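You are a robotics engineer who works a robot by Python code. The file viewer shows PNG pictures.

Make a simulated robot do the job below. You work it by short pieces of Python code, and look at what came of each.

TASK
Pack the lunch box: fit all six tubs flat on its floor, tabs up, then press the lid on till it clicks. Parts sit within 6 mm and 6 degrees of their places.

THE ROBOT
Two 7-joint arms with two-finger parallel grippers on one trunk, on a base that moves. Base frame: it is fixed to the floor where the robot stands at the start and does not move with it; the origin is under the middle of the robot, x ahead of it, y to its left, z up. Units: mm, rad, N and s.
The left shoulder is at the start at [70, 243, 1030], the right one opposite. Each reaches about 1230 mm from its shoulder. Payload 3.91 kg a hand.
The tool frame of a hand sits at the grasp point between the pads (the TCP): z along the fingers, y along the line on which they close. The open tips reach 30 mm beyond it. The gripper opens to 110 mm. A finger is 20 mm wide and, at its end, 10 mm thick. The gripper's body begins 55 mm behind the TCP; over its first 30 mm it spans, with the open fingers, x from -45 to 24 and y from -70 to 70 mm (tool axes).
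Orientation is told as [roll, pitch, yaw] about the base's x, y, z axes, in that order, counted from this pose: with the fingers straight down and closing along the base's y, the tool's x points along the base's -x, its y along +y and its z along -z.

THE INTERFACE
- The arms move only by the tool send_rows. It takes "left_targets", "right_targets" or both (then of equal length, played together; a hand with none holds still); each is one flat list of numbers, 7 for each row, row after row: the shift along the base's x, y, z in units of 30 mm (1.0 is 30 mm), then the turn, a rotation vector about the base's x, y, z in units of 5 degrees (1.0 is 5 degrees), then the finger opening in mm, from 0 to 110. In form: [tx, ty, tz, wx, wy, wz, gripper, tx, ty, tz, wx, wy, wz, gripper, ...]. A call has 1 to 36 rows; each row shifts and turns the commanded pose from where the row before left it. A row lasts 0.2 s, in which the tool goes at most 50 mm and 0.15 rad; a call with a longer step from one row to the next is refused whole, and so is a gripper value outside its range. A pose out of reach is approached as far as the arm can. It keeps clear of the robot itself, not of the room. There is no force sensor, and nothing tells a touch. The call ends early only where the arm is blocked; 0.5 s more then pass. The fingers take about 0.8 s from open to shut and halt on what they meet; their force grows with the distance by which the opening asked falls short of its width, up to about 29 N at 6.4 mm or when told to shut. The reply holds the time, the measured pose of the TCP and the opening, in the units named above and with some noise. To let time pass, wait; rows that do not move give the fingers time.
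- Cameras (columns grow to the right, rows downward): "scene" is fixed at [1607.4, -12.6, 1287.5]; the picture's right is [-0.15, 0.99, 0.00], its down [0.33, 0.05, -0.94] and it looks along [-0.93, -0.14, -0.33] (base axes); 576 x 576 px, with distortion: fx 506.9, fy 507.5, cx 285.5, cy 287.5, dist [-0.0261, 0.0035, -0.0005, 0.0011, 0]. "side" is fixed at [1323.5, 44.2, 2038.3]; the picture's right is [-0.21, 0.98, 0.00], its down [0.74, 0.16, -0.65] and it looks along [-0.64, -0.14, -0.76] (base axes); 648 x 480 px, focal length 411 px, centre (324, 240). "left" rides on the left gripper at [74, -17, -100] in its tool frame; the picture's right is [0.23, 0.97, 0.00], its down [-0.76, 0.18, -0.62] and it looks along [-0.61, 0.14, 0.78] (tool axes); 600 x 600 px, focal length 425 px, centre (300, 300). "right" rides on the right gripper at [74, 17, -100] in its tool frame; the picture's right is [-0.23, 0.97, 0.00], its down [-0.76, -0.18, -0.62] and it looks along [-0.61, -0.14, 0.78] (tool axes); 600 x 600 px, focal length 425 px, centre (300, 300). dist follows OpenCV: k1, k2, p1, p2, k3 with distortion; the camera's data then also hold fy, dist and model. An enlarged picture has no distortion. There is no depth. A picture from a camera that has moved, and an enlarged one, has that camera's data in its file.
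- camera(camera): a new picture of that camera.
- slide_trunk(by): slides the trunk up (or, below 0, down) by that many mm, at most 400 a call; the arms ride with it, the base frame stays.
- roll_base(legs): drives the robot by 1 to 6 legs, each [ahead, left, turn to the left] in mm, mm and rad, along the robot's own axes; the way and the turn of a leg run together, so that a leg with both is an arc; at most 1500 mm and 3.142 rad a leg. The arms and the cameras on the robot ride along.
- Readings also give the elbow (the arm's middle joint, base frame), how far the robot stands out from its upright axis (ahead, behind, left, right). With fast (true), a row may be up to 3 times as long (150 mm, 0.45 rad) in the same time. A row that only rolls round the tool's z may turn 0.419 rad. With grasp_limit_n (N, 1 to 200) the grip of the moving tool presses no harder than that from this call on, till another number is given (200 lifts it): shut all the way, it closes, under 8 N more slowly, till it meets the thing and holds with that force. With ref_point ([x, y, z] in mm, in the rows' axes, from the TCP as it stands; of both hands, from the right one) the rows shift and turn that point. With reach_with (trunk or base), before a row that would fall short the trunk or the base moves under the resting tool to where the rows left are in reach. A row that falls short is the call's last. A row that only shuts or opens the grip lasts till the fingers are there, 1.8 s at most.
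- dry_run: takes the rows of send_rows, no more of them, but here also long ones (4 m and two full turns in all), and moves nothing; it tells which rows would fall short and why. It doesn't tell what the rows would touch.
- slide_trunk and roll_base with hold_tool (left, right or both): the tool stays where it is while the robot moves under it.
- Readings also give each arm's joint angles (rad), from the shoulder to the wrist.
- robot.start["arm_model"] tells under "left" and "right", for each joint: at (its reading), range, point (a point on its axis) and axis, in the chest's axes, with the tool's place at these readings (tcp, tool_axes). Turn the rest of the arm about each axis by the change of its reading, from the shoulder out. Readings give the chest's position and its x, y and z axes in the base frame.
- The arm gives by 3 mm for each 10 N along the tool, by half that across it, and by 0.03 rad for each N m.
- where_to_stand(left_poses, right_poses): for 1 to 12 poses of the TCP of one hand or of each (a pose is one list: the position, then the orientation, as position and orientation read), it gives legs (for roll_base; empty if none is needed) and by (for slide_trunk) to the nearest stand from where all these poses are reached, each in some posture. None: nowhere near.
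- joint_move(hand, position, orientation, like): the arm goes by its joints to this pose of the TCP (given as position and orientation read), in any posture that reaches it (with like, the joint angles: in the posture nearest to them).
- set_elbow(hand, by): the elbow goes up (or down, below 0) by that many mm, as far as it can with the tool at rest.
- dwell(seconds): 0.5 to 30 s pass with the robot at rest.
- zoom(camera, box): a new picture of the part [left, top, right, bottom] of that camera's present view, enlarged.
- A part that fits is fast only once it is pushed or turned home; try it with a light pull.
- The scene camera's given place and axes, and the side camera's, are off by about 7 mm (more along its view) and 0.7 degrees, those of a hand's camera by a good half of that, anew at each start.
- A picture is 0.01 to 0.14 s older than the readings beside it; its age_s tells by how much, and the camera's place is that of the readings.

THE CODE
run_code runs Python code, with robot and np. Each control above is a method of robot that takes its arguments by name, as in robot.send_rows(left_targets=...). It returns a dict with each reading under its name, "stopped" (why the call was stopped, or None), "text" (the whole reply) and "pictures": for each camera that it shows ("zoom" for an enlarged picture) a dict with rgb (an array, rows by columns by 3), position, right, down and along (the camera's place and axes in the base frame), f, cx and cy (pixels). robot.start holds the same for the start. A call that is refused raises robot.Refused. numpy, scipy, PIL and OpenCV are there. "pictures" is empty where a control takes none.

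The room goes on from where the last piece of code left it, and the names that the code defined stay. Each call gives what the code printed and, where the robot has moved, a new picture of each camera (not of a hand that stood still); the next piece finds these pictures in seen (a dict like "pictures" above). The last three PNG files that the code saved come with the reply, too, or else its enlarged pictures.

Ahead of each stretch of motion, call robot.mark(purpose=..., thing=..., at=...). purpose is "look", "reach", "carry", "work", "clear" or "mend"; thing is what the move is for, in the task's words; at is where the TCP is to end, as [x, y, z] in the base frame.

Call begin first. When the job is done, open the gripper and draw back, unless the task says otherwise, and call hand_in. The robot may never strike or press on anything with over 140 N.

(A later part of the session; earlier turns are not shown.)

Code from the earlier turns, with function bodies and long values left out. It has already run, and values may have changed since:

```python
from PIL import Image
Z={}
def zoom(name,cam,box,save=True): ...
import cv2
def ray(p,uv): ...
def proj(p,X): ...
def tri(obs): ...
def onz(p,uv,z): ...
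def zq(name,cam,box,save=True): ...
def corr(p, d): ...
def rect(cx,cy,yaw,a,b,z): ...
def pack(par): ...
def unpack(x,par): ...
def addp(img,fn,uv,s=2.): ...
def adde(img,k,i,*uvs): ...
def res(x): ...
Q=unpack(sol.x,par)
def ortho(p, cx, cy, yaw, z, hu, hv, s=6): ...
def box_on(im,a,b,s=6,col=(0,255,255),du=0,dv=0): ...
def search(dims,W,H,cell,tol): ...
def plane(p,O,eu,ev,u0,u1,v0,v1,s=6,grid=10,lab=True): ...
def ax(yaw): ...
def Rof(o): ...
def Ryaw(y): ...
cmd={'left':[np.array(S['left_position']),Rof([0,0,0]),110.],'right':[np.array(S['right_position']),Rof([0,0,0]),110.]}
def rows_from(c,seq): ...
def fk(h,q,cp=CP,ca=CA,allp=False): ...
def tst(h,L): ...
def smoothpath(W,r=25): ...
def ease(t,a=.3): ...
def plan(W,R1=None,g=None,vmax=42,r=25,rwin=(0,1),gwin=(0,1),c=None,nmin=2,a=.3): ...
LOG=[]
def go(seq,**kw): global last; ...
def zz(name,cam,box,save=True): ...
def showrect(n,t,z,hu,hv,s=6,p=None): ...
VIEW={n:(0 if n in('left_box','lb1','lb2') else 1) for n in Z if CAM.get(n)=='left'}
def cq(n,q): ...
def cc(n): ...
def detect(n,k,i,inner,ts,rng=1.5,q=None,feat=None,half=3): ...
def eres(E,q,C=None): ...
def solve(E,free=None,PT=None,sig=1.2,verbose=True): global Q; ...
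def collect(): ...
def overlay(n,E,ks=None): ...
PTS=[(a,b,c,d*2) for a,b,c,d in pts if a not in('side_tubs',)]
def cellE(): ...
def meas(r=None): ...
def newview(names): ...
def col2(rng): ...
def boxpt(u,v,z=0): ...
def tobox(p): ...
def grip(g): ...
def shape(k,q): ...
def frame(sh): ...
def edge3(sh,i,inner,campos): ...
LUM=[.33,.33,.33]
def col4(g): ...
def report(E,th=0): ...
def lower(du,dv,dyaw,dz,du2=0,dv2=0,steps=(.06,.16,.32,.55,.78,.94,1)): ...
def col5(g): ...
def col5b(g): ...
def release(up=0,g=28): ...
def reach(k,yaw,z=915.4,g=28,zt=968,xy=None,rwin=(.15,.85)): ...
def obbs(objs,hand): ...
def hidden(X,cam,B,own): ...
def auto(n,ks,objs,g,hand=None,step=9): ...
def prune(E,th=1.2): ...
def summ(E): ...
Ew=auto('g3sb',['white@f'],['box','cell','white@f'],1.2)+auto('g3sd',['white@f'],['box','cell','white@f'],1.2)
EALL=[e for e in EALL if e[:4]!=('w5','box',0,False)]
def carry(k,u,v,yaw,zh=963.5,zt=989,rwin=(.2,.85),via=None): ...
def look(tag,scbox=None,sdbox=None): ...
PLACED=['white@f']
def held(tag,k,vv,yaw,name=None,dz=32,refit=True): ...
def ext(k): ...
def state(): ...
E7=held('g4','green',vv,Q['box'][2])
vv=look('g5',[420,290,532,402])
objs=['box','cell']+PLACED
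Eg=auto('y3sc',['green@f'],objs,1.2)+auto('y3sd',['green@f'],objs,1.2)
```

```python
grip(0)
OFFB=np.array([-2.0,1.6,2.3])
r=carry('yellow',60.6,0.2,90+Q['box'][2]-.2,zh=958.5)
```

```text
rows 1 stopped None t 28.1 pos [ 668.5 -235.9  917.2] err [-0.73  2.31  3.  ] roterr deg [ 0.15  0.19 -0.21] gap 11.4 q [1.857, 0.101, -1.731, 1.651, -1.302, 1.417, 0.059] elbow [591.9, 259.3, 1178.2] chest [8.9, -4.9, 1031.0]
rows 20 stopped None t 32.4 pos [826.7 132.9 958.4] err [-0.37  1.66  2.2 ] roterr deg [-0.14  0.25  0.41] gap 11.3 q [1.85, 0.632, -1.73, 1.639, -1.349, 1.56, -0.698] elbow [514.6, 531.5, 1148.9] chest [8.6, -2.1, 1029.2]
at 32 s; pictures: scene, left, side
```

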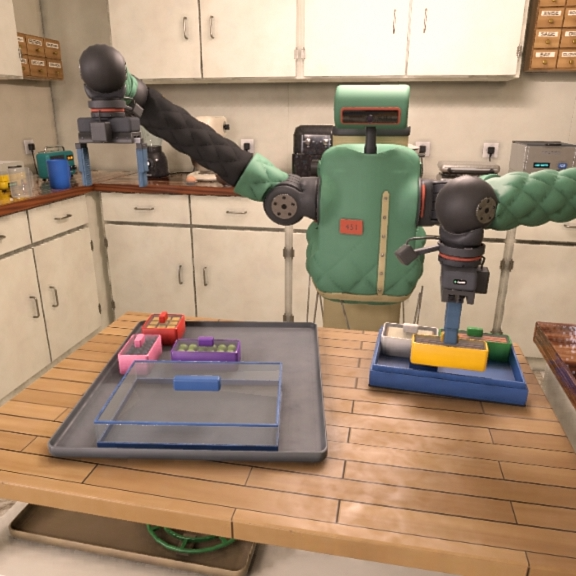

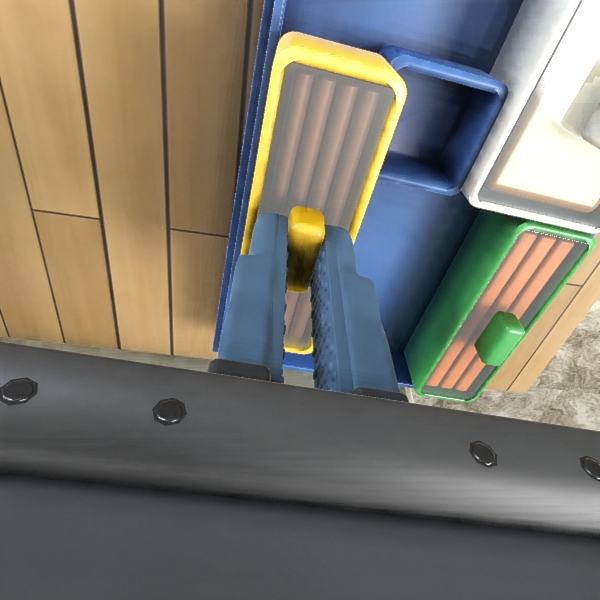

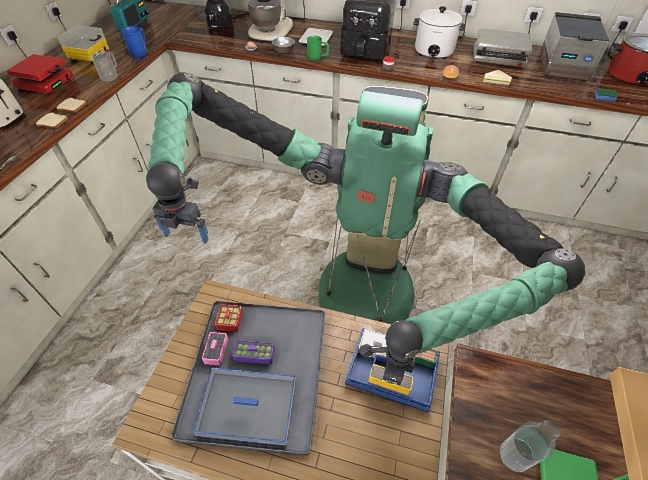

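```python
vv=look('y4',[395,300,507,412])
E9=held('y4','yellow',vv,Q['box'][2],dz=33);state();print(ext('yellow@y4'))
```

```text
view 10 mount seen [  74.07  -16.36 -100.64]
yellow@y4 [826.03 132.23  -6.69 925.5    0.33   0.52]
v10 [-0.01  0.18  0.04  0.14 -0.29  0.11]
edge rms px 0.47161652813992094
y4 yellow@y4 0o n5 0.7; y4 yellow@y4 2o n6 0.6; y4 yellow@y4 3i n3 -0.3; y4sc yellow@y4 0o n7 -0.3; y4sc yellow@y4 1o n3 0.1; y4sc yellow@y4 2i n12 -0.1; y4sc yellow@y4 3i n3 0.3; y4sd yellow@y4 0o n3 0.8; y4sd yellow@y4 1o n3 0.3; y4sd yellow@y4 2i n5 0.2; y4sd yellow@y4 3o n3 0.0; y4f cell 3i n2 0.6; y4f white@f 1o n3 -0.8; y4f white@f 2i n7 0.2; y4f green@f 0o n9 -0.6; y4f green@f 2i n13 0.2; y4f green@f 3i n3 0.3; y4 cell 1o n1 -1.2; y4 cell 3i n3 1.0; y4 white@f 1o n1 -1.3; y4 white@f 2i n2 0.4; y4 green@f 0o n2 -0.8; y4 green@f 2i n11 0.1
dropped 2
top uv [61.62 -0.29] bottom uv [61.28 -0.08] tcp uv [62.21  0.45] z top 925.4978851822057 yaw rel box 0.09747561496494406
inner half 82.08479774979236 116.28870121997767 cell [ -9.67 -59.86  39.79 -12.02]
white@f [ -80.93 -115.01  -10.12  -12.49] z 889.8 yaw -0.11
green@f [-81.4  -11.75 -38.92 114.47] z 889.6 yaw -0.04
[ 41.43 -59.43  81.82  58.85]
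at 32 s; pictures: y4sc.png, y4sd.png, a.png
```

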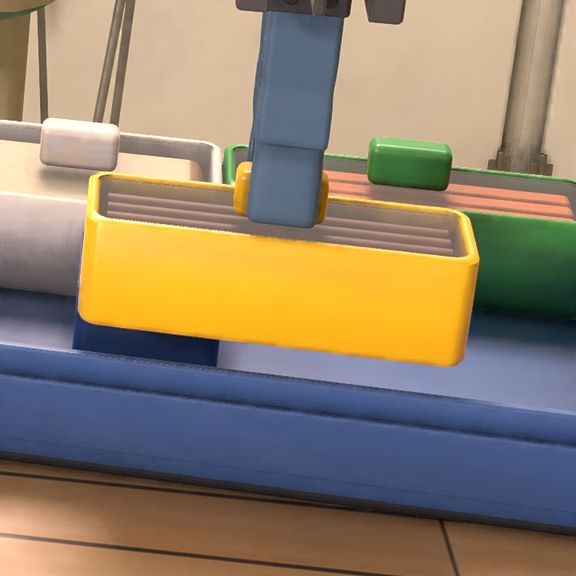

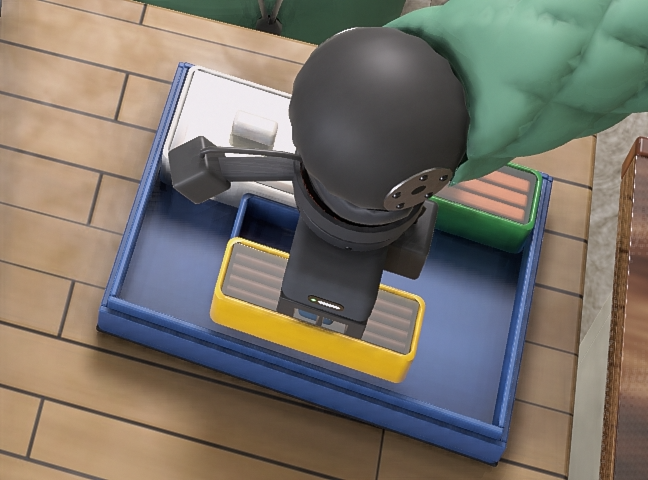

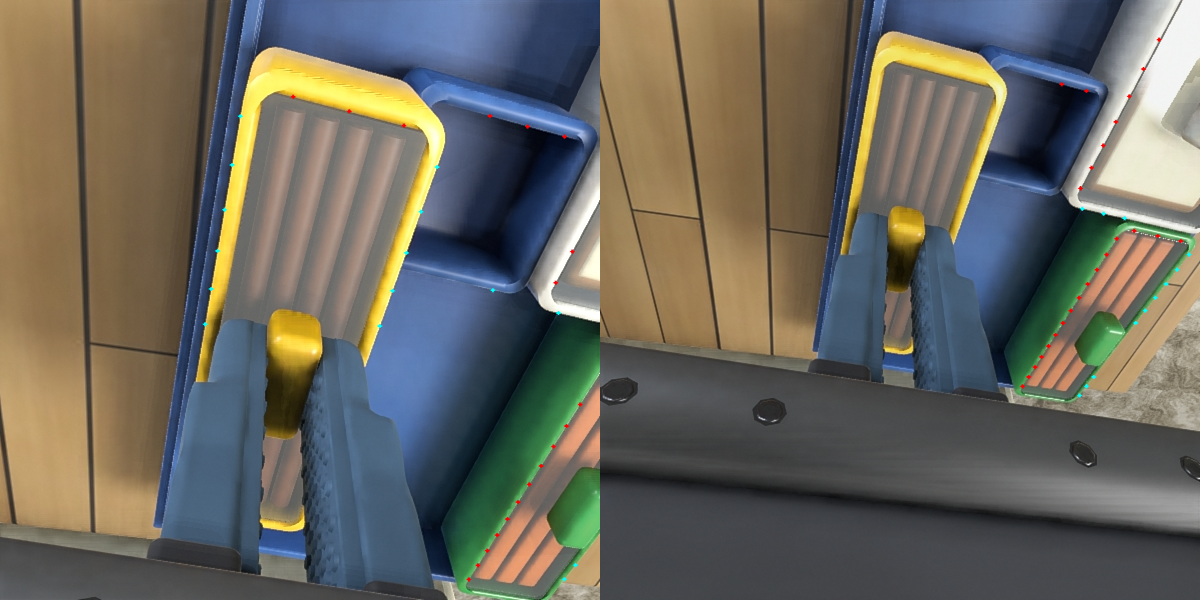

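```python
zz('y4b','left',[230,0,430,200],False);VIEW['y4b']=VIEW['y4']
Ex=detect('y4b','box',2,True,[-.75,-.7,-.65],1.5,feat=LUM,half=2)
Ex+=detect('y4b','cell',3,True,[-.5,0,.3],1.2)
Ex+=auto('y4b',['yellow@y4'],['box','cell','yellow@y4'],1.)
print(np.round(eres(Ex,Q),1))
EALL=EALL+Ew+E7+Eg+E9+Ex
solve(EALL,PT=PTS,sig=.6,free=[k for k in Q if k not in('v3','v8','v9')],verbose=False)
for k in('c_left','box','boxw','cell','v7','v10','yellow','yellow@y4','white@f','green@f'):print(k,Q[k])
summ(E9+Ex);state();print(ext('yellow@y4'))
b=Q['box'];eu,ev=ax(b[2])
im=plane(cc('y4b'),[b[0],b[1],b[5]],eu,ev,20,100,-100,-20,10)
for u in(b[3]/2,b[3]/2-Q['boxw'][0],ext('cell')[2]):cv2.line(im,(0,int((u-20)*10)),(800,int((u-20)*10)),(0,255,0),1)
Image.fromarray(im).save('a.png')
```

```text
[ 1.1  1.1  1.3  1.3  1.1  0.8  0.6 -0.5 -0.2  0.1]
c_left [-0.13  0.17  0.22 -0.58 -2.7  -4.2 ]
box [764.94 140.19  -6.84 171.37 239.69 879.52]
boxw [3.56]
cell [ 15.06 -35.88  49.46  47.76 881.71]
v7 [-0.02  0.02 -0.    0.78  0.3  -0.84]
v10 [ 0.01  0.04  0.01  0.04 -0.12 -0.05]
yellow [ 667.06 -236.28    6.96   40.57  118.47]
yellow@y4 [826.12 132.52  -6.73 925.26   0.33   0.29]
white@f [712.11  82.14  -6.99 889.65  -0.05  -0.16]
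green@f [711.48 198.42  -6.86 889.43  -0.14   0.13]
y4 yellow@y4 0o n5 0.1; y4 yellow@y4 2o n6 0.2; y4 yellow@y4 3i n3 -0.2; y4sc yellow@y4 0o n7 -0.2; y4sc yellow@y4 1o n3 0.1; y4sc yellow@y4 2i n12 -0.0; y4sc yellow@y4 3i n3 0.2; y4sd yellow@y4 0o n3 0.5; y4sd yellow@y4 1o n3 0.1; y4sd yellow@y4 2i n5 0.1; y4sd yellow@y4 3o n3 -0.1; y4f cell 3i n2 0.2; y4f white@f 1o n3 -0.3; y4f white@f 2i n7 0.1; y4f green@f 0o n9 -0.3; y4f green@f 2i n13 0.2; y4f green@f 3i n3 0.3; y4 cell 1o n1 -1.0; y4 cell 3i n3 0.6; y4 white@f 1o n1 -0.5; y4 white@f 2i n2 0.2; y4 green@f 0o n2 -0.5; y4 green@f 2i n11 0.1; y4b yellow@y4 0o n3 0.1; y4b yellow@y4 2o n4 -0.0; y4b yellow@y4 3i n3 -0.0
inner half 82.1211972946067 116.27894689400985 cell [ -9.67 -59.76  39.79 -12.  ]
white@f [ -81.   -115.27  -10.07  -12.58] z 889.7 yaw -0.15
green@f [-81.3  -11.79 -38.74 114.69] z 889.4 yaw -0.02
[ 41.25 -59.6   82.07  58.95]
at 32 s; pictures: a.png
```

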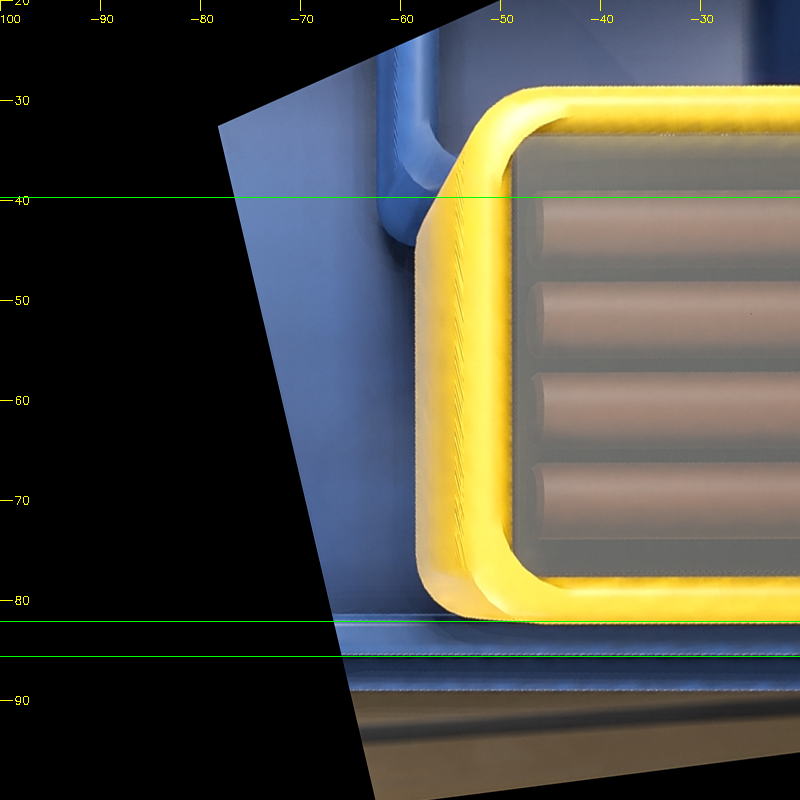

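```python
ZTOP=889.6
r=lower(-.65,0,-.12,36.2,0,0)
vv=look('y5',[395,300,507,412])
E10=held('y5','yellow',vv,Q['box'][2],name='yellow@f',dz=33);print(ext('yellow@f'))
```

```text
rows 7 stopped None t 34.2 pos [825.9 133.8 922.3] err [-0.53  2.48  2.3 ] roterr deg [ 0.13 -0.31 -0.1 ] gap 11.3 q [1.827, 0.637, -1.758, 1.658, -1.379, 1.513, -0.698] elbow [514.7, 534.1, 1135.6] chest [8.5, -3.1, 1027.3]
view 11 mount seen [  73.67  -15.71 -101.74]
yellow@f [825.39 133.25  -7.18 889.61   0.29   0.29]
v11 [ 0.03 -0.1   0.06 -0.69 -0.55  0.12]
edge rms px 0.4190218042016423
y5 yellow@f 0o n5 -0.0; y5 yellow@f 2o n6 -0.1; y5 yellow@f 3i n3 -0.0; y5sc yellow@f 0o n8 0.1; y5sc yellow@f 1o n3 -0.1; y5sc yellow@f 2i n12 0.2; y5sc yellow@f 3o n3 0.0; y5sd yellow@f 0o n3 -0.6; y5sd yellow@f 1o n3 0.0; y5sd yellow@f 2i n5 -0.0; y5sd yellow@f 3o n3 0.0; y5f box 2i n3 -0.9; y5f cell 1o n1 -0.7; y5f cell 3i n3 0.5; y5f white@f 1o n4 -0.4; y5f white@f 2i n5 0.2; y5f green@f 0o n2 -0.1; y5f green@f 2i n8 0.2; y5f green@f 3i n1 0.4; y5 cell 1o n2 -1.1; y5 cell 3i n2 0.5; y5 green@f 2i n3 0.1
dropped 4
top uv [60.84  0.32] bottom uv [60.65  0.51] tcp uv [61.29  0.93] z top 889.6053627008996 yaw rel box -0.33069976343563035
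[ 40.22 -59.04  81.47  59.67]
at 34 s; pictures: scene, left, side, y5sc.png, y5sd.png, a.png
```

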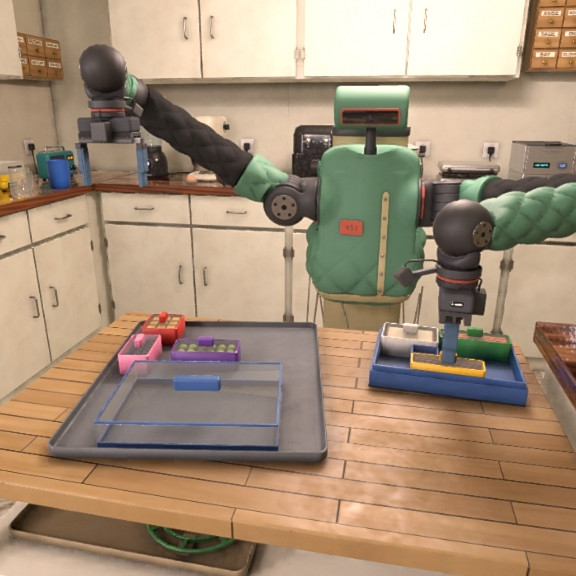

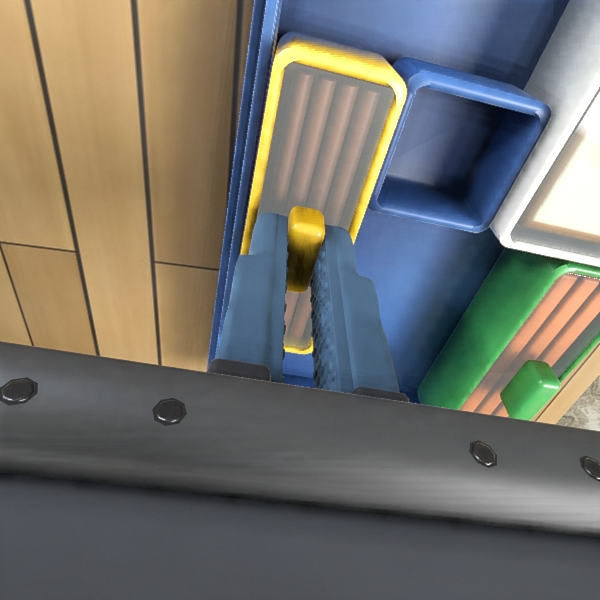

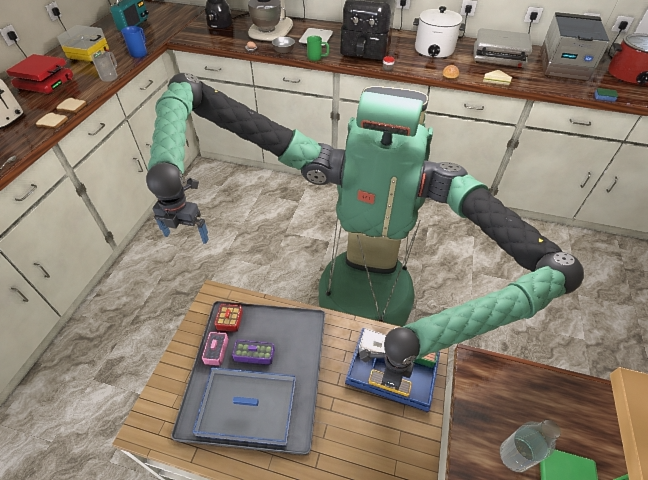

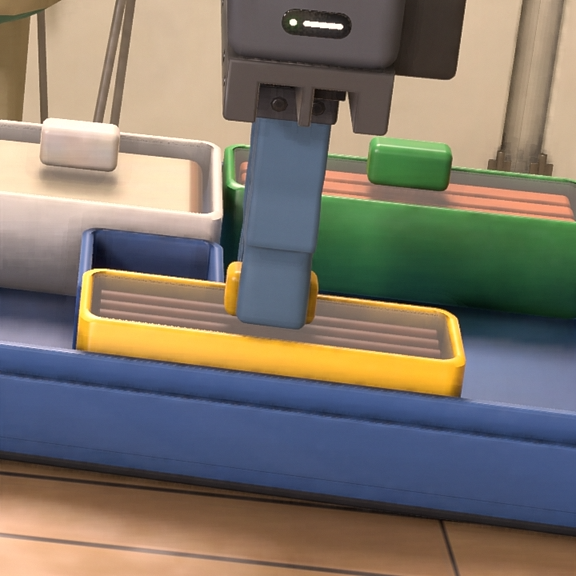

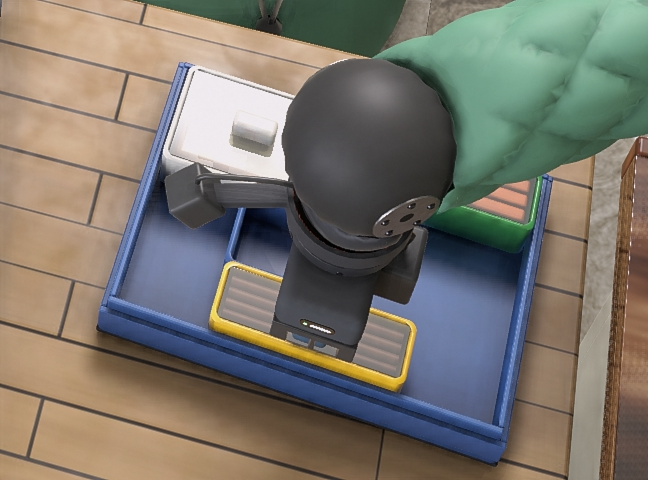

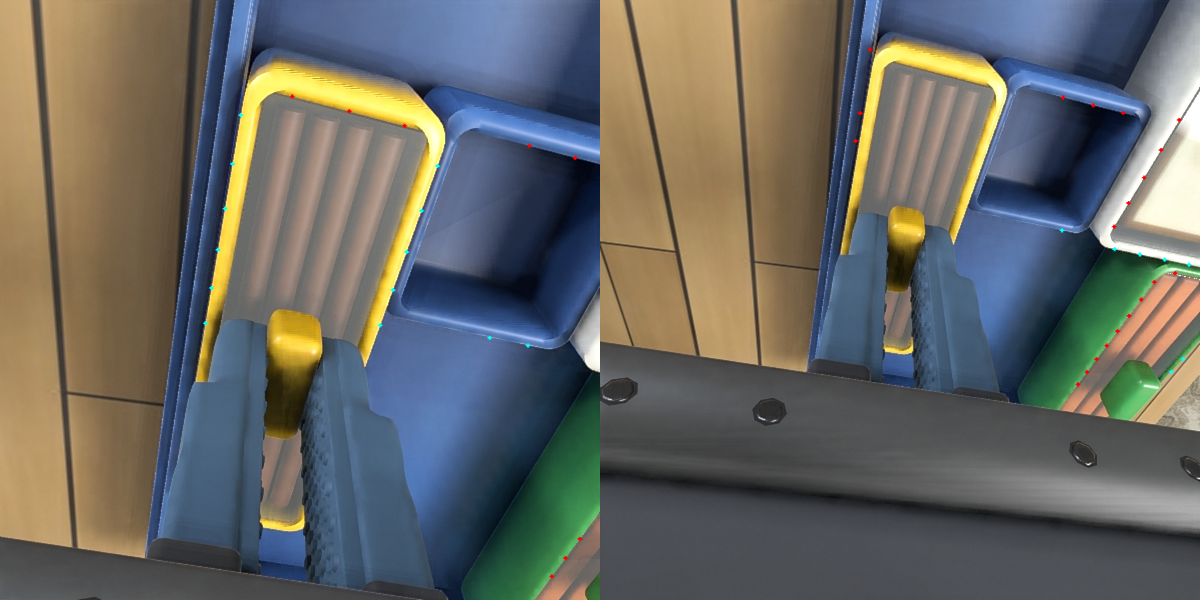

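```python
PLACED.append('yellow@f')
robot.mark(purpose='clear',thing='yellow tub',at=[float(x) for x in meas()[0]+[0,0,45]])
release(0)
OFF=np.array([-1.0,2.2,2.3])
r=reach('purple',97.15)
zz('p3','left',[130,0,500,370]);zz('p3f','left',[0,0,600,600],False);vv=newview(['p3','p3f'])
zz('p3sc','scene',[366,285,532,420],False);zz('p3sd','side',[335,315,450,415],False)
objs=['box','cell']+PLACED
Ey=auto('p3sc',['yellow@f'],objs,1.2)+auto('p3sd',['yellow@f'],objs,1.2);solve(Ey,free=['yellow@f'],PT=[],sig=.6);state()
Ep=auto('p3',['purple'],['purple','pink','red','lid'],1.5)+auto('p3f',['lid'],['purple','lid'],1.5);solve(Ep,free=[vv],PT=[],sig=.6);summ(Ep)
```

```text
rows 1 stopped None t 34.8 pos [825.8 133.5 921.8] err [-0.63  2.18  1.8 ] roterr deg [ 0.13 -0.31 -0.1 ] gap 28.0 q [1.827, 0.635, -1.758, 1.658, -1.379, 1.515, -0.696] elbow [514.5, 535.3, 1138.1] chest [8.5, -3.1, 1027.3]
rows 19 stopped None t 38.9 pos [ 813.9 -285.8  914.6] err [-1.11  0.06  1.5 ] roterr deg [0.04 0.18 0.02] gap 28.0 q [1.784, -0.054, -1.723, 1.187, -1.316, 1.494, -0.23] elbow [595.8, 176.7, 1138.1] chest [9.1, -5.1, 1030.6]
view 12 mount seen [  72.25  -17.2  -100.42]
yellow@f [825.79 133.02  -7.05 889.56  -0.1    0.28]
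edge rms px 0.13291728310698994
inner half 82.1211972946067 116.27894689400985 cell [ -9.67 -59.76  39.79 -12.  ]
white@f [ -81.   -115.27  -10.07  -12.58] z 889.7 yaw -0.15
green@f [-81.3  -11.79 -38.74 114.69] z 889.4 yaw -0.02
yellow@f [ 40.78 -59.17  81.78  59.45] z 889.6 yaw -0.21
v12 [-0.01  0.02 -0.    0.72  0.65 -0.9 ]
edge rms px 0.1009590456477696
p3 purple 0o n4 -0.1; p3 purple 1o n2 0.0; p3 purple 2o n5 -0.0; p3 purple 3i n5 0.1; p3f lid 0i n13 -0.0
at 39 s; pictures: scene, left, side, p3.png
```

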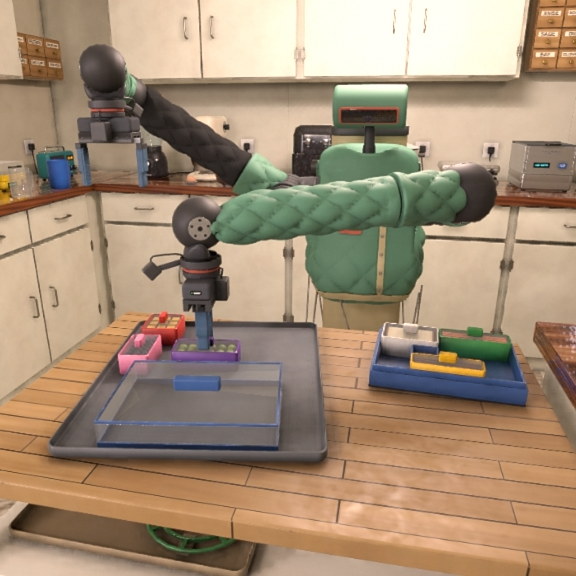

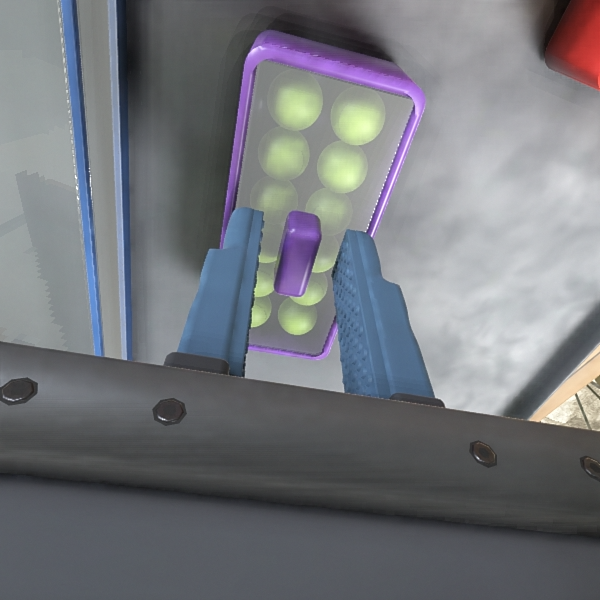

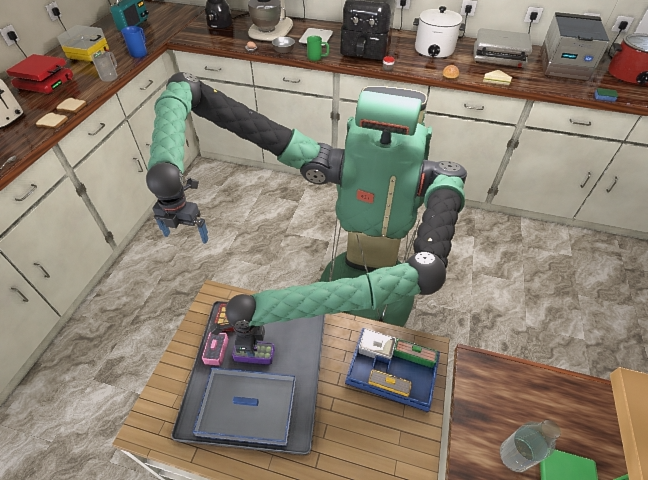

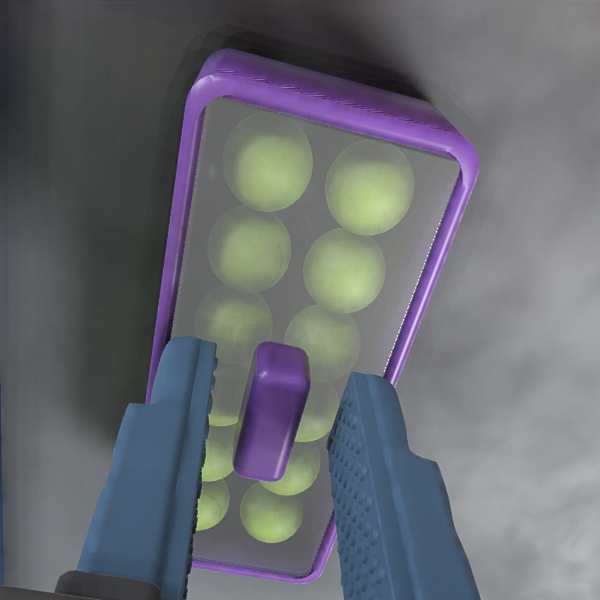

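```python
grip(0)
OFFB=np.array([-1.0,2.0,2.3])
r=carry('purple',20.3,87.9,Q['box'][2],zh=963,rwin=(.18,.9))
```

```text
rows 1 stopped None t 39.5 pos [ 814.1 -285.7  915.1] err [-0.91  0.16  2.  ] roterr deg [-0.09  0.28  0.02] gap 11.6 q [1.784, -0.056, -1.723, 1.183, -1.314, 1.496, -0.232] elbow [595.8, 176.7, 1138.1] chest [9.1, -5.0, 1030.6]
rows 24 stopped None t 44.6 pos [795.5 224.1 963.7] err [-1.07  1.06  3.  ] roterr deg [-0.05  0.06  0.08] gap 11.6 q [1.784, 0.805, -1.611, 1.738, -1.41, 1.651, -2.32] elbow [464.0, 607.1, 1111.8] chest [8.0, -1.5, 1027.1]
at 45 s; pictures: scene, left, side
```

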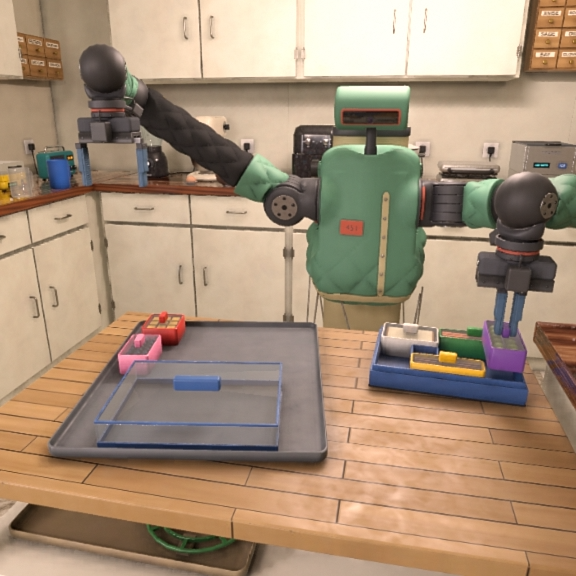

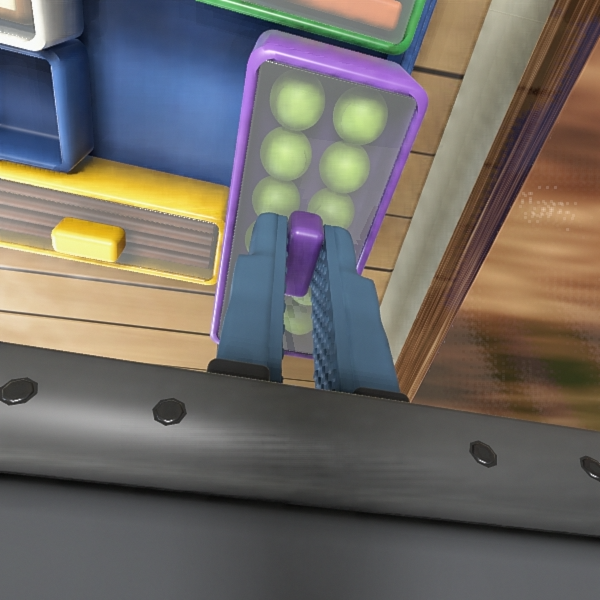

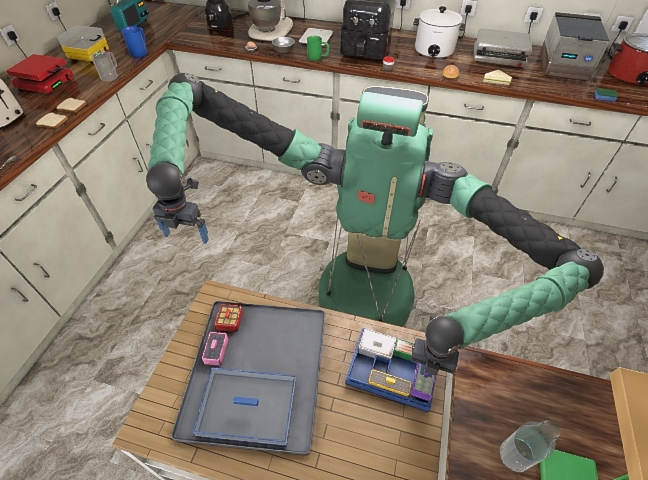

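```python
vv=look('p4',[430,295,542,407])
E11=held('p4','purple',vv,Q['box'][2]-90,dz=31);state();print(ext('purple@p4'))
```

```text
view 13 mount seen [  73.94  -15.2  -100.51]
purple@p4 [796.91 225.22 -96.91 930.98  -0.08  -0.75]
v13 [-0.15  0.04 -0.13 -0.67  0.4   0.44]
edge rms px 0.519031301983595
p4 purple@p4 0o n6 0.3; p4 purple@p4 2o n6 -0.1; p4 purple@p4 3i n5 -0.2; p4sc purple@p4 0o n10 -0.2; p4sc purple@p4 1i n5 0.2; p4sc purple@p4 2i n12 0.1; p4sd purple@p4 0o n5 0.3; p4sd purple@p4 1i n5 -0.9; p4sd purple@p4 2i n6 -0.7; p4f cell 0i n1 0.8; p4f cell 1i n4 1.6; p4f cell 2o n1 -1.6; p4f white@f 1i n1 0.1; p4f white@f 2o n1 0.0; p4f green@f 1o n1 0.2; p4f green@f 2o n7 0.1; p4f yellow@f 0i n10 -0.0; p4f yellow@f 1i n2 -0.2; p4f yellow@f 2o n7 0.0; p4 green@f 1o n1 0.3; p4 green@f 2o n7 0.3; p4 yellow@f 0i n5 -0.3; p4 yellow@f 1i n2 0.1; p4 yellow@f 2o n5 -0.5
dropped 1
top uv [21.61 88.23] bottom uv [21.56 87.73] tcp uv [20.34 86.96] z top 930.9780017822271 yaw rel box -90.07001261520337
inner half 82.1211972946067 116.27894689400985 cell [ -9.67 -59.76  39.79 -12.  ]
white@f [ -81.   -115.27  -10.07  -12.58] z 889.7 yaw -0.15
green@f [-81.3  -11.79 -38.74 114.69] z 889.4 yaw -0.02
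yellow@f [ 40.78 -59.17  81.78  59.45] z 889.6 yaw -0.21
[-37.64  60.86  80.86 115.61]
at 45 s; pictures: p4sc.png, p4sd.png, a.png
```

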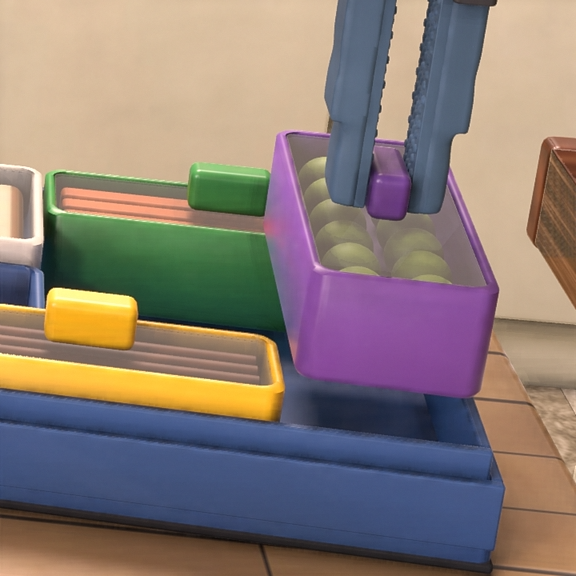

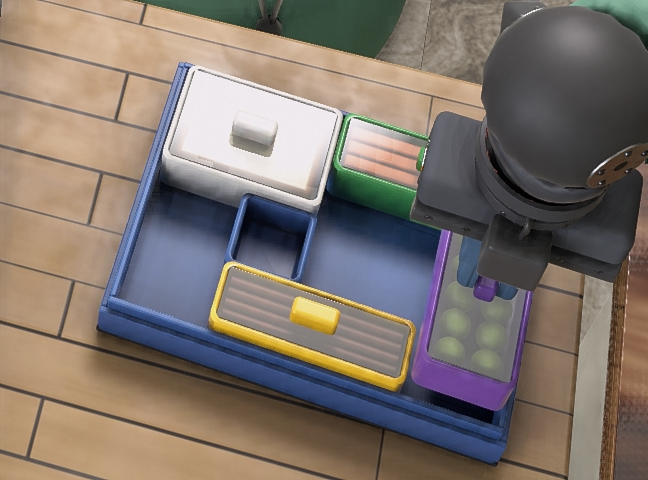

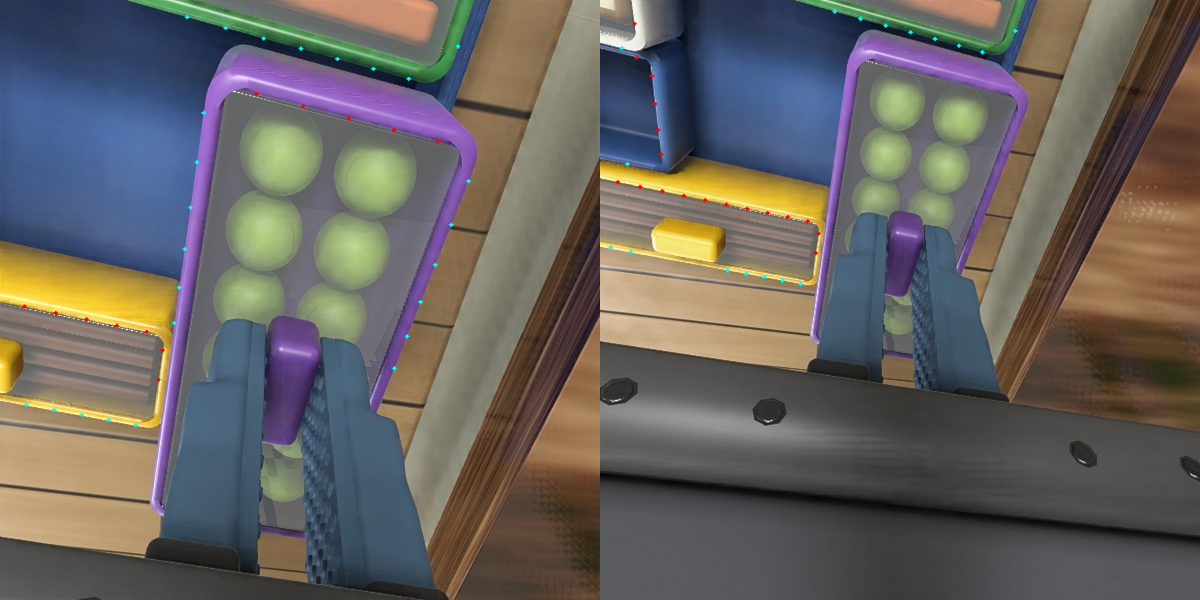

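```python
r=lower(.1,0,.05,41.8,0,0)
vv=look('p5',[430,295,542,407])
E12=held('p5','purple',vv,Q['box'][2]-90,name='purple@f',dz=32);print(ext('purple@f'))
```

```text
rows 7 stopped None t 46.6 pos [795.3 222.9 921.3] err [-1.37 -0.13  2.4 ] roterr deg [ 0.06 -0.01  0.03] gap 11.6 q [1.751, 0.81, -1.641, 1.758, -1.443, 1.6, -2.313] elbow [462.0, 608.0, 1093.2] chest [8.8, -1.5, 1025.2]
view 14 mount seen [  73.83  -15.9  -101.52]
purple@f [796.26 224.43 -96.8  889.45   0.01  -0.2 ]
v14 [-0.06  0.03 -0.06  0.5  -0.02  0.15]
edge rms px 0.4594050568633442
p5 purple@f 0o n6 -0.1; p5 purple@f 2o n6 -0.1; p5 purple@f 3i n5 -0.2; p5sc purple@f 0o n10 0.2; p5sc purple@f 1i n5 0.1; p5sc purple@f 2i n12 0.2; p5sd purple@f 0o n5 -0.3; p5sd purple@f 1i n5 -0.8; p5sd purple@f 2i n6 -0.8; p5f cell 1i n1 1.9; p5f green@f 1o n1 0.8; p5f green@f 2o n2 0.3; p5f yellow@f 0i n8 0.1; p5f yellow@f 1i n1 0.1; p5f yellow@f 2o n5 -0.0; p5 green@f 1o n1 1.2; p5 green@f 2o n2 0.3; p5 yellow@f 0i n4 0.0; p5 yellow@f 1i n1 0.7; p5 yellow@f 2o n4 -0.5
dropped 0
top uv [21.05 87.38] bottom uv [21.06 87.25] tcp uv [20.29 85.74] z top 889.4459637863245 yaw rel box -89.95173211413703
[-38.19  60.03  80.3  114.73]
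at 47 s; pictures: scene, left, side, p5sc.png, p5sd.png, a.png
```

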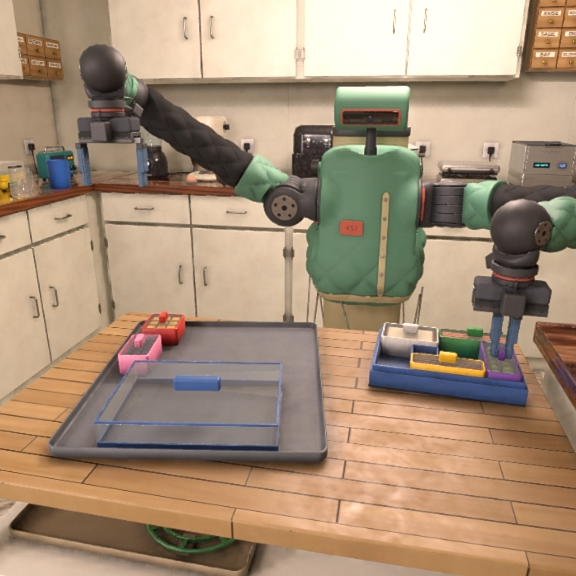

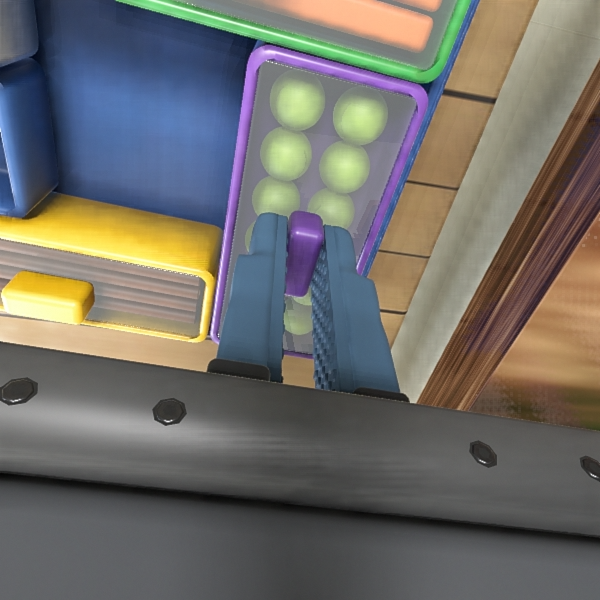

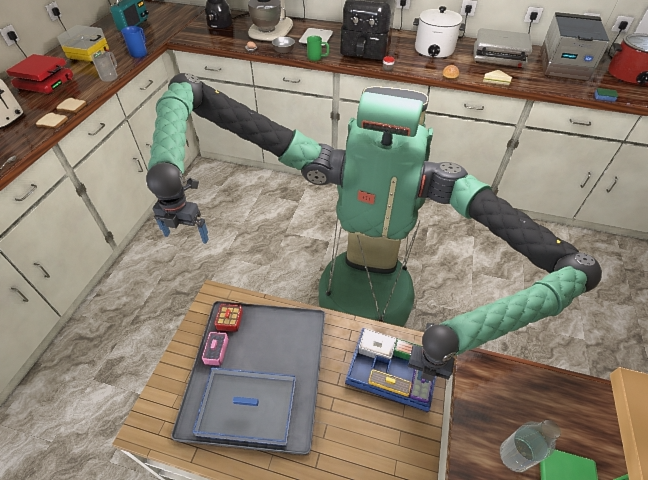

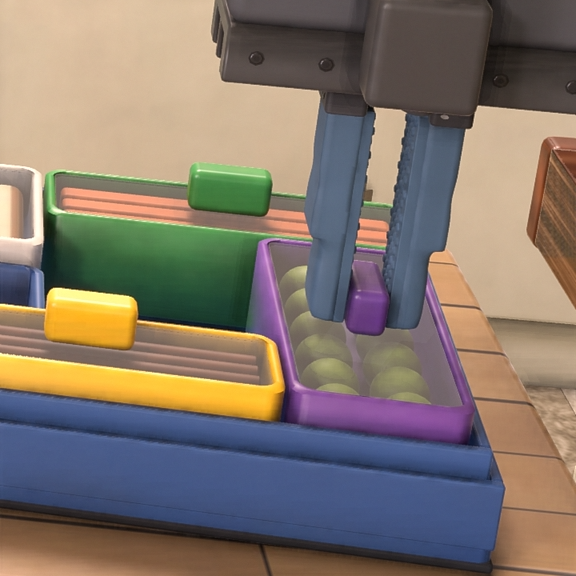

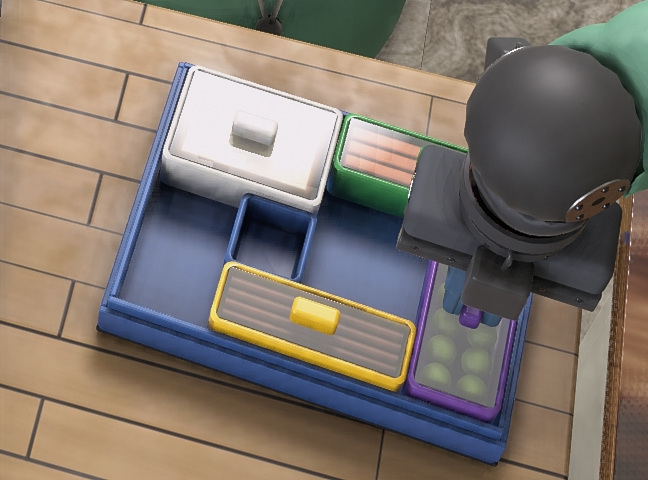

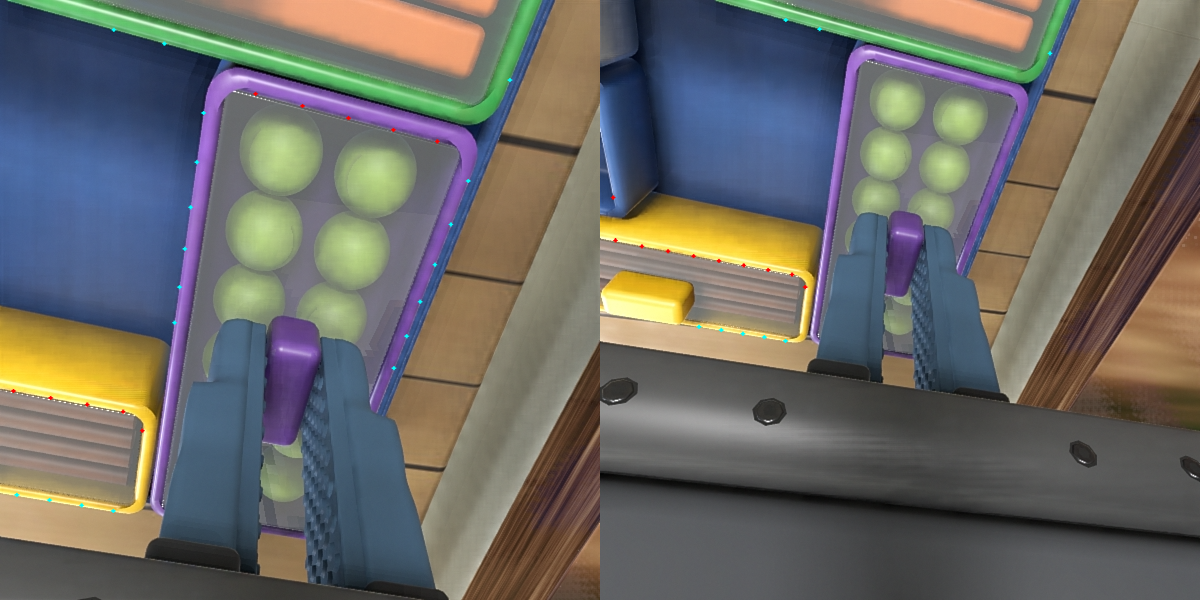

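```python
PLACED.append('purple@f')
robot.mark(purpose='clear',thing='purple tub',at=[float(x) for x in meas()[0]+[0,0,45]])
release(0)
OFF=np.array([-1.4,0.8,1.7])
p0=cmd['left'][0];t=np.array([*Q['pink'][:2],915.4])-OFF
print(robot.dry_run(left_targets=rows_from(cmd['left'],plan([[p0[0],p0[1],968],[t[0],t[1],968],t],Ryaw(7.1),28,vmax=38)))['text'])
r=reach('pink',7.1,xy=Q['pink'][:2]+[0,-.5])
zz('k3','left',[130,0,500,370]);zz('k3f','left',[0,0,600,600],False);vv=newview(['k3','k3f'])
zz('k3sc','scene',[366,285,532,420],False);zz('k3sd','side',[335,315,450,415],False)
objs=['box','cell']+PLACED
Eu=auto('k3sc',['purple@f'],objs,1.2)+auto('k3sd',['purple@f'],objs,1.2);solve(Eu,free=['purple@f'],PT=[],sig=.6);state()
Ek3=auto('k3',['pink'],['pink','red','lid'],2)+auto('k3f',['lid','red'],['pink','red','lid'],2);solve(Ek3,free=[vv],PT=[],sig=.6);summ(Ek3)
```

```text
rows 1 stopped None t 47.1 pos [795.2 222.9 920.9] err [-1.47 -0.13  2.  ] roterr deg [ 0.06 -0.01  0.03] gap 28.4 q [1.751, 0.81, -1.641, 1.758, -1.445, 1.602, -2.313] elbow [462.0, 608.0, 1093.2] chest [9.0, -1.5, 1025.2]
every row is in reach
rows 27 stopped None t 52.8 pos [ 828.4 -402.6  915.2] err [-1.61  1.44  1.5 ] roterr deg [-0.14  0.16  0.12] gap 28.4 q [1.717, -0.321, -1.634, 0.794, -1.395, 1.581, -1.902] elbow [567.0, 34.1, 1096.4] chest [8.6, -7.0, 1026.5]
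view 15 mount seen [  72.81  -17.13 -101.05]
purple@f [796.34 224.14 -96.72 889.6   -0.06   0.06]
edge rms px 0.2993383682634388
inner half 82.1211972946067 116.27894689400985 cell [ -9.67 -59.76  39.79 -12.  ]
white@f [ -81.   -115.27  -10.07  -12.58] z 889.7 yaw -0.15
green@f [-81.3  -11.79 -38.74 114.69] z 889.4 yaw -0.02
yellow@f [ 40.78 -59.17  81.78  59.45] z 889.6 yaw -0.21
purple@f [-38.1   59.68  80.45 114.53] z 889.6 yaw -89.88
v15 [ 0.05  0.02  0.03  1.93 -0.99  2.56]
edge rms px 0.5749528734290217
k3 pink 2o n1 1.3; k3f red 1o n1 -0.3; k3f red 2o n4 -0.1
at 53 s; pictures: scene, left, side, k3.png
```

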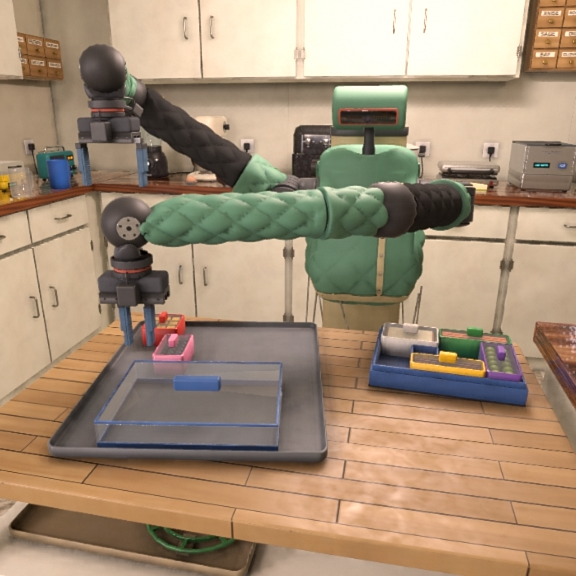

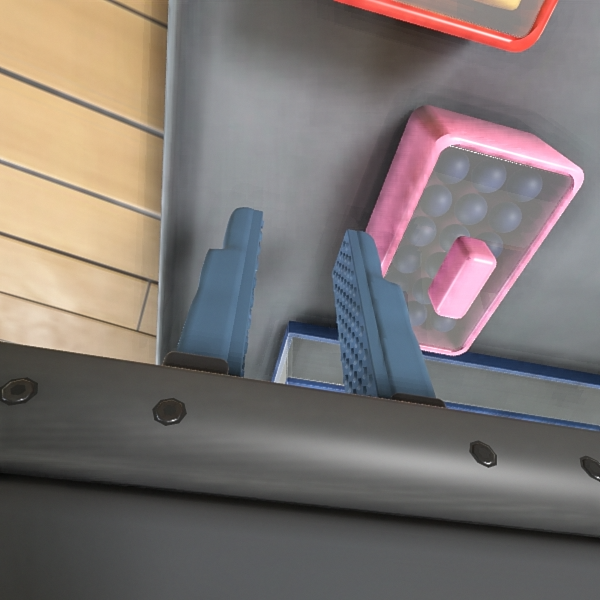

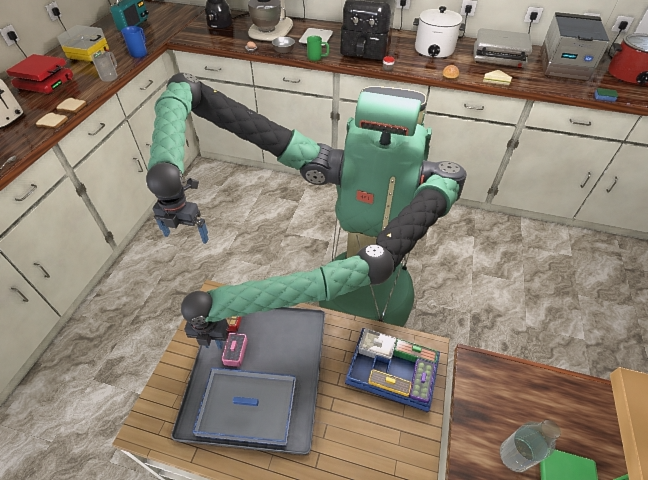

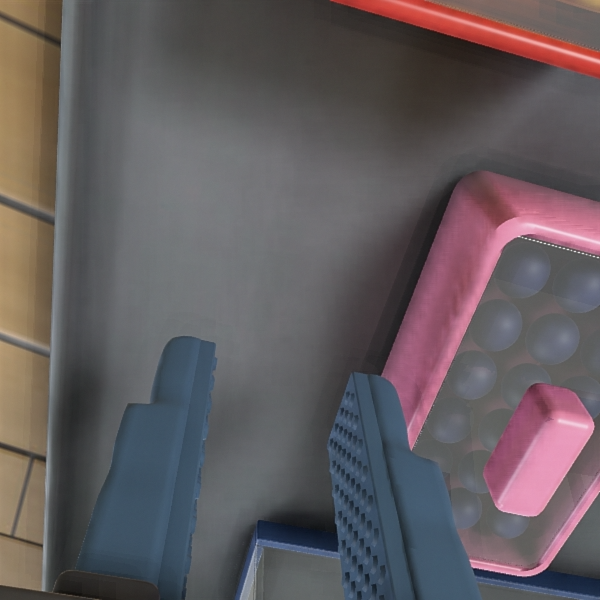

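```python
print(last['text'])
zz('m1sc','scene',[105,280,225,400]);zz('m1sd','side',[175,290,283,385]);zz('m1','left',[340,80,600,380]);VIEW['m1']=VIEW['k3'];Q[vv]=np.zeros(6)
zz('m1lsc','scene',[80,300,300,470],False);zz('m1lsd','side',[175,355,315,460],False)
print('tab',onz(cc('k3f'),(462,280),898))
for u in[(440,134),(585,172),(458,357)]:print(onz(cc('k3f'),u,883.6))
p0=LOG[-2]['left_position']
seq=plan([[p0[0],p0[1],968],[t[0],t[1],968],t],Ryaw(7.1),28,r=[25,25],vmax=38,c=[np.array(p0),Ryaw(-6.8),28])
print(np.array([s[0] for s in seq[-9:]]))
```

```text
time_s: 52.8
left_position: [828.4, -402.6, 915.2]
left_orientation: [-0.002, 0.003, 0.126]
left_finger_gap: 28.4
left_joint angles: [1.717, -0.321, -1.634, 0.794, -1.395, 1.581, -1.902]
left_elbow: [567.0, 34.1, 1096.4]
right_position: [634.6, -517.5, 1167.5]
right_orientation: [0.002, 0.0, 0.0]
right_finger_gap: 110.1
right_joint angles: [-0.164, 2.161, 0.396, 1.812, 2.173, -1.597, 0.419]
right_elbow: [155.1, -685.4, 1332.3]
left joints allow a turn about the tool's z of: [1.047, -4.887]
trunk travel left (down, up): [-475.0, 465.0]
robot x, y, heading: [-1.7, -0.2, -0.0]
stands out: [885.0, 270.0, 323.0, 790.0]
chest position: [8.6, -7.0, 1026.5]
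chest axes: [[1.0, -0.0001, -0.0089], [0.0001, 1.0, 0.0063], [0.0089, -0.0063, 0.9999]]
tab [ 815.64 -347.32  898.  ]
[ 777.87 -375.33  883.6 ]
[ 771.92 -324.27  883.6 ]
[ 860.3  -314.59  883.6 ]
[[ 824.16 -298.2   968.  ]
 [ 826.07 -332.6   968.  ]
 [ 827.72 -362.41  967.76]
 [ 829.1  -387.16  963.43]
 [ 829.94 -402.24  950.29]
 [ 830.01 -403.54  934.37]
 [ 830.01 -403.54  922.89]
 [ 830.01 -403.54  916.  ]
 [ 830.01 -403.54  913.7 ]]
at 53 s; pictures: m1sc.png, m1sd.png, m1.png
```

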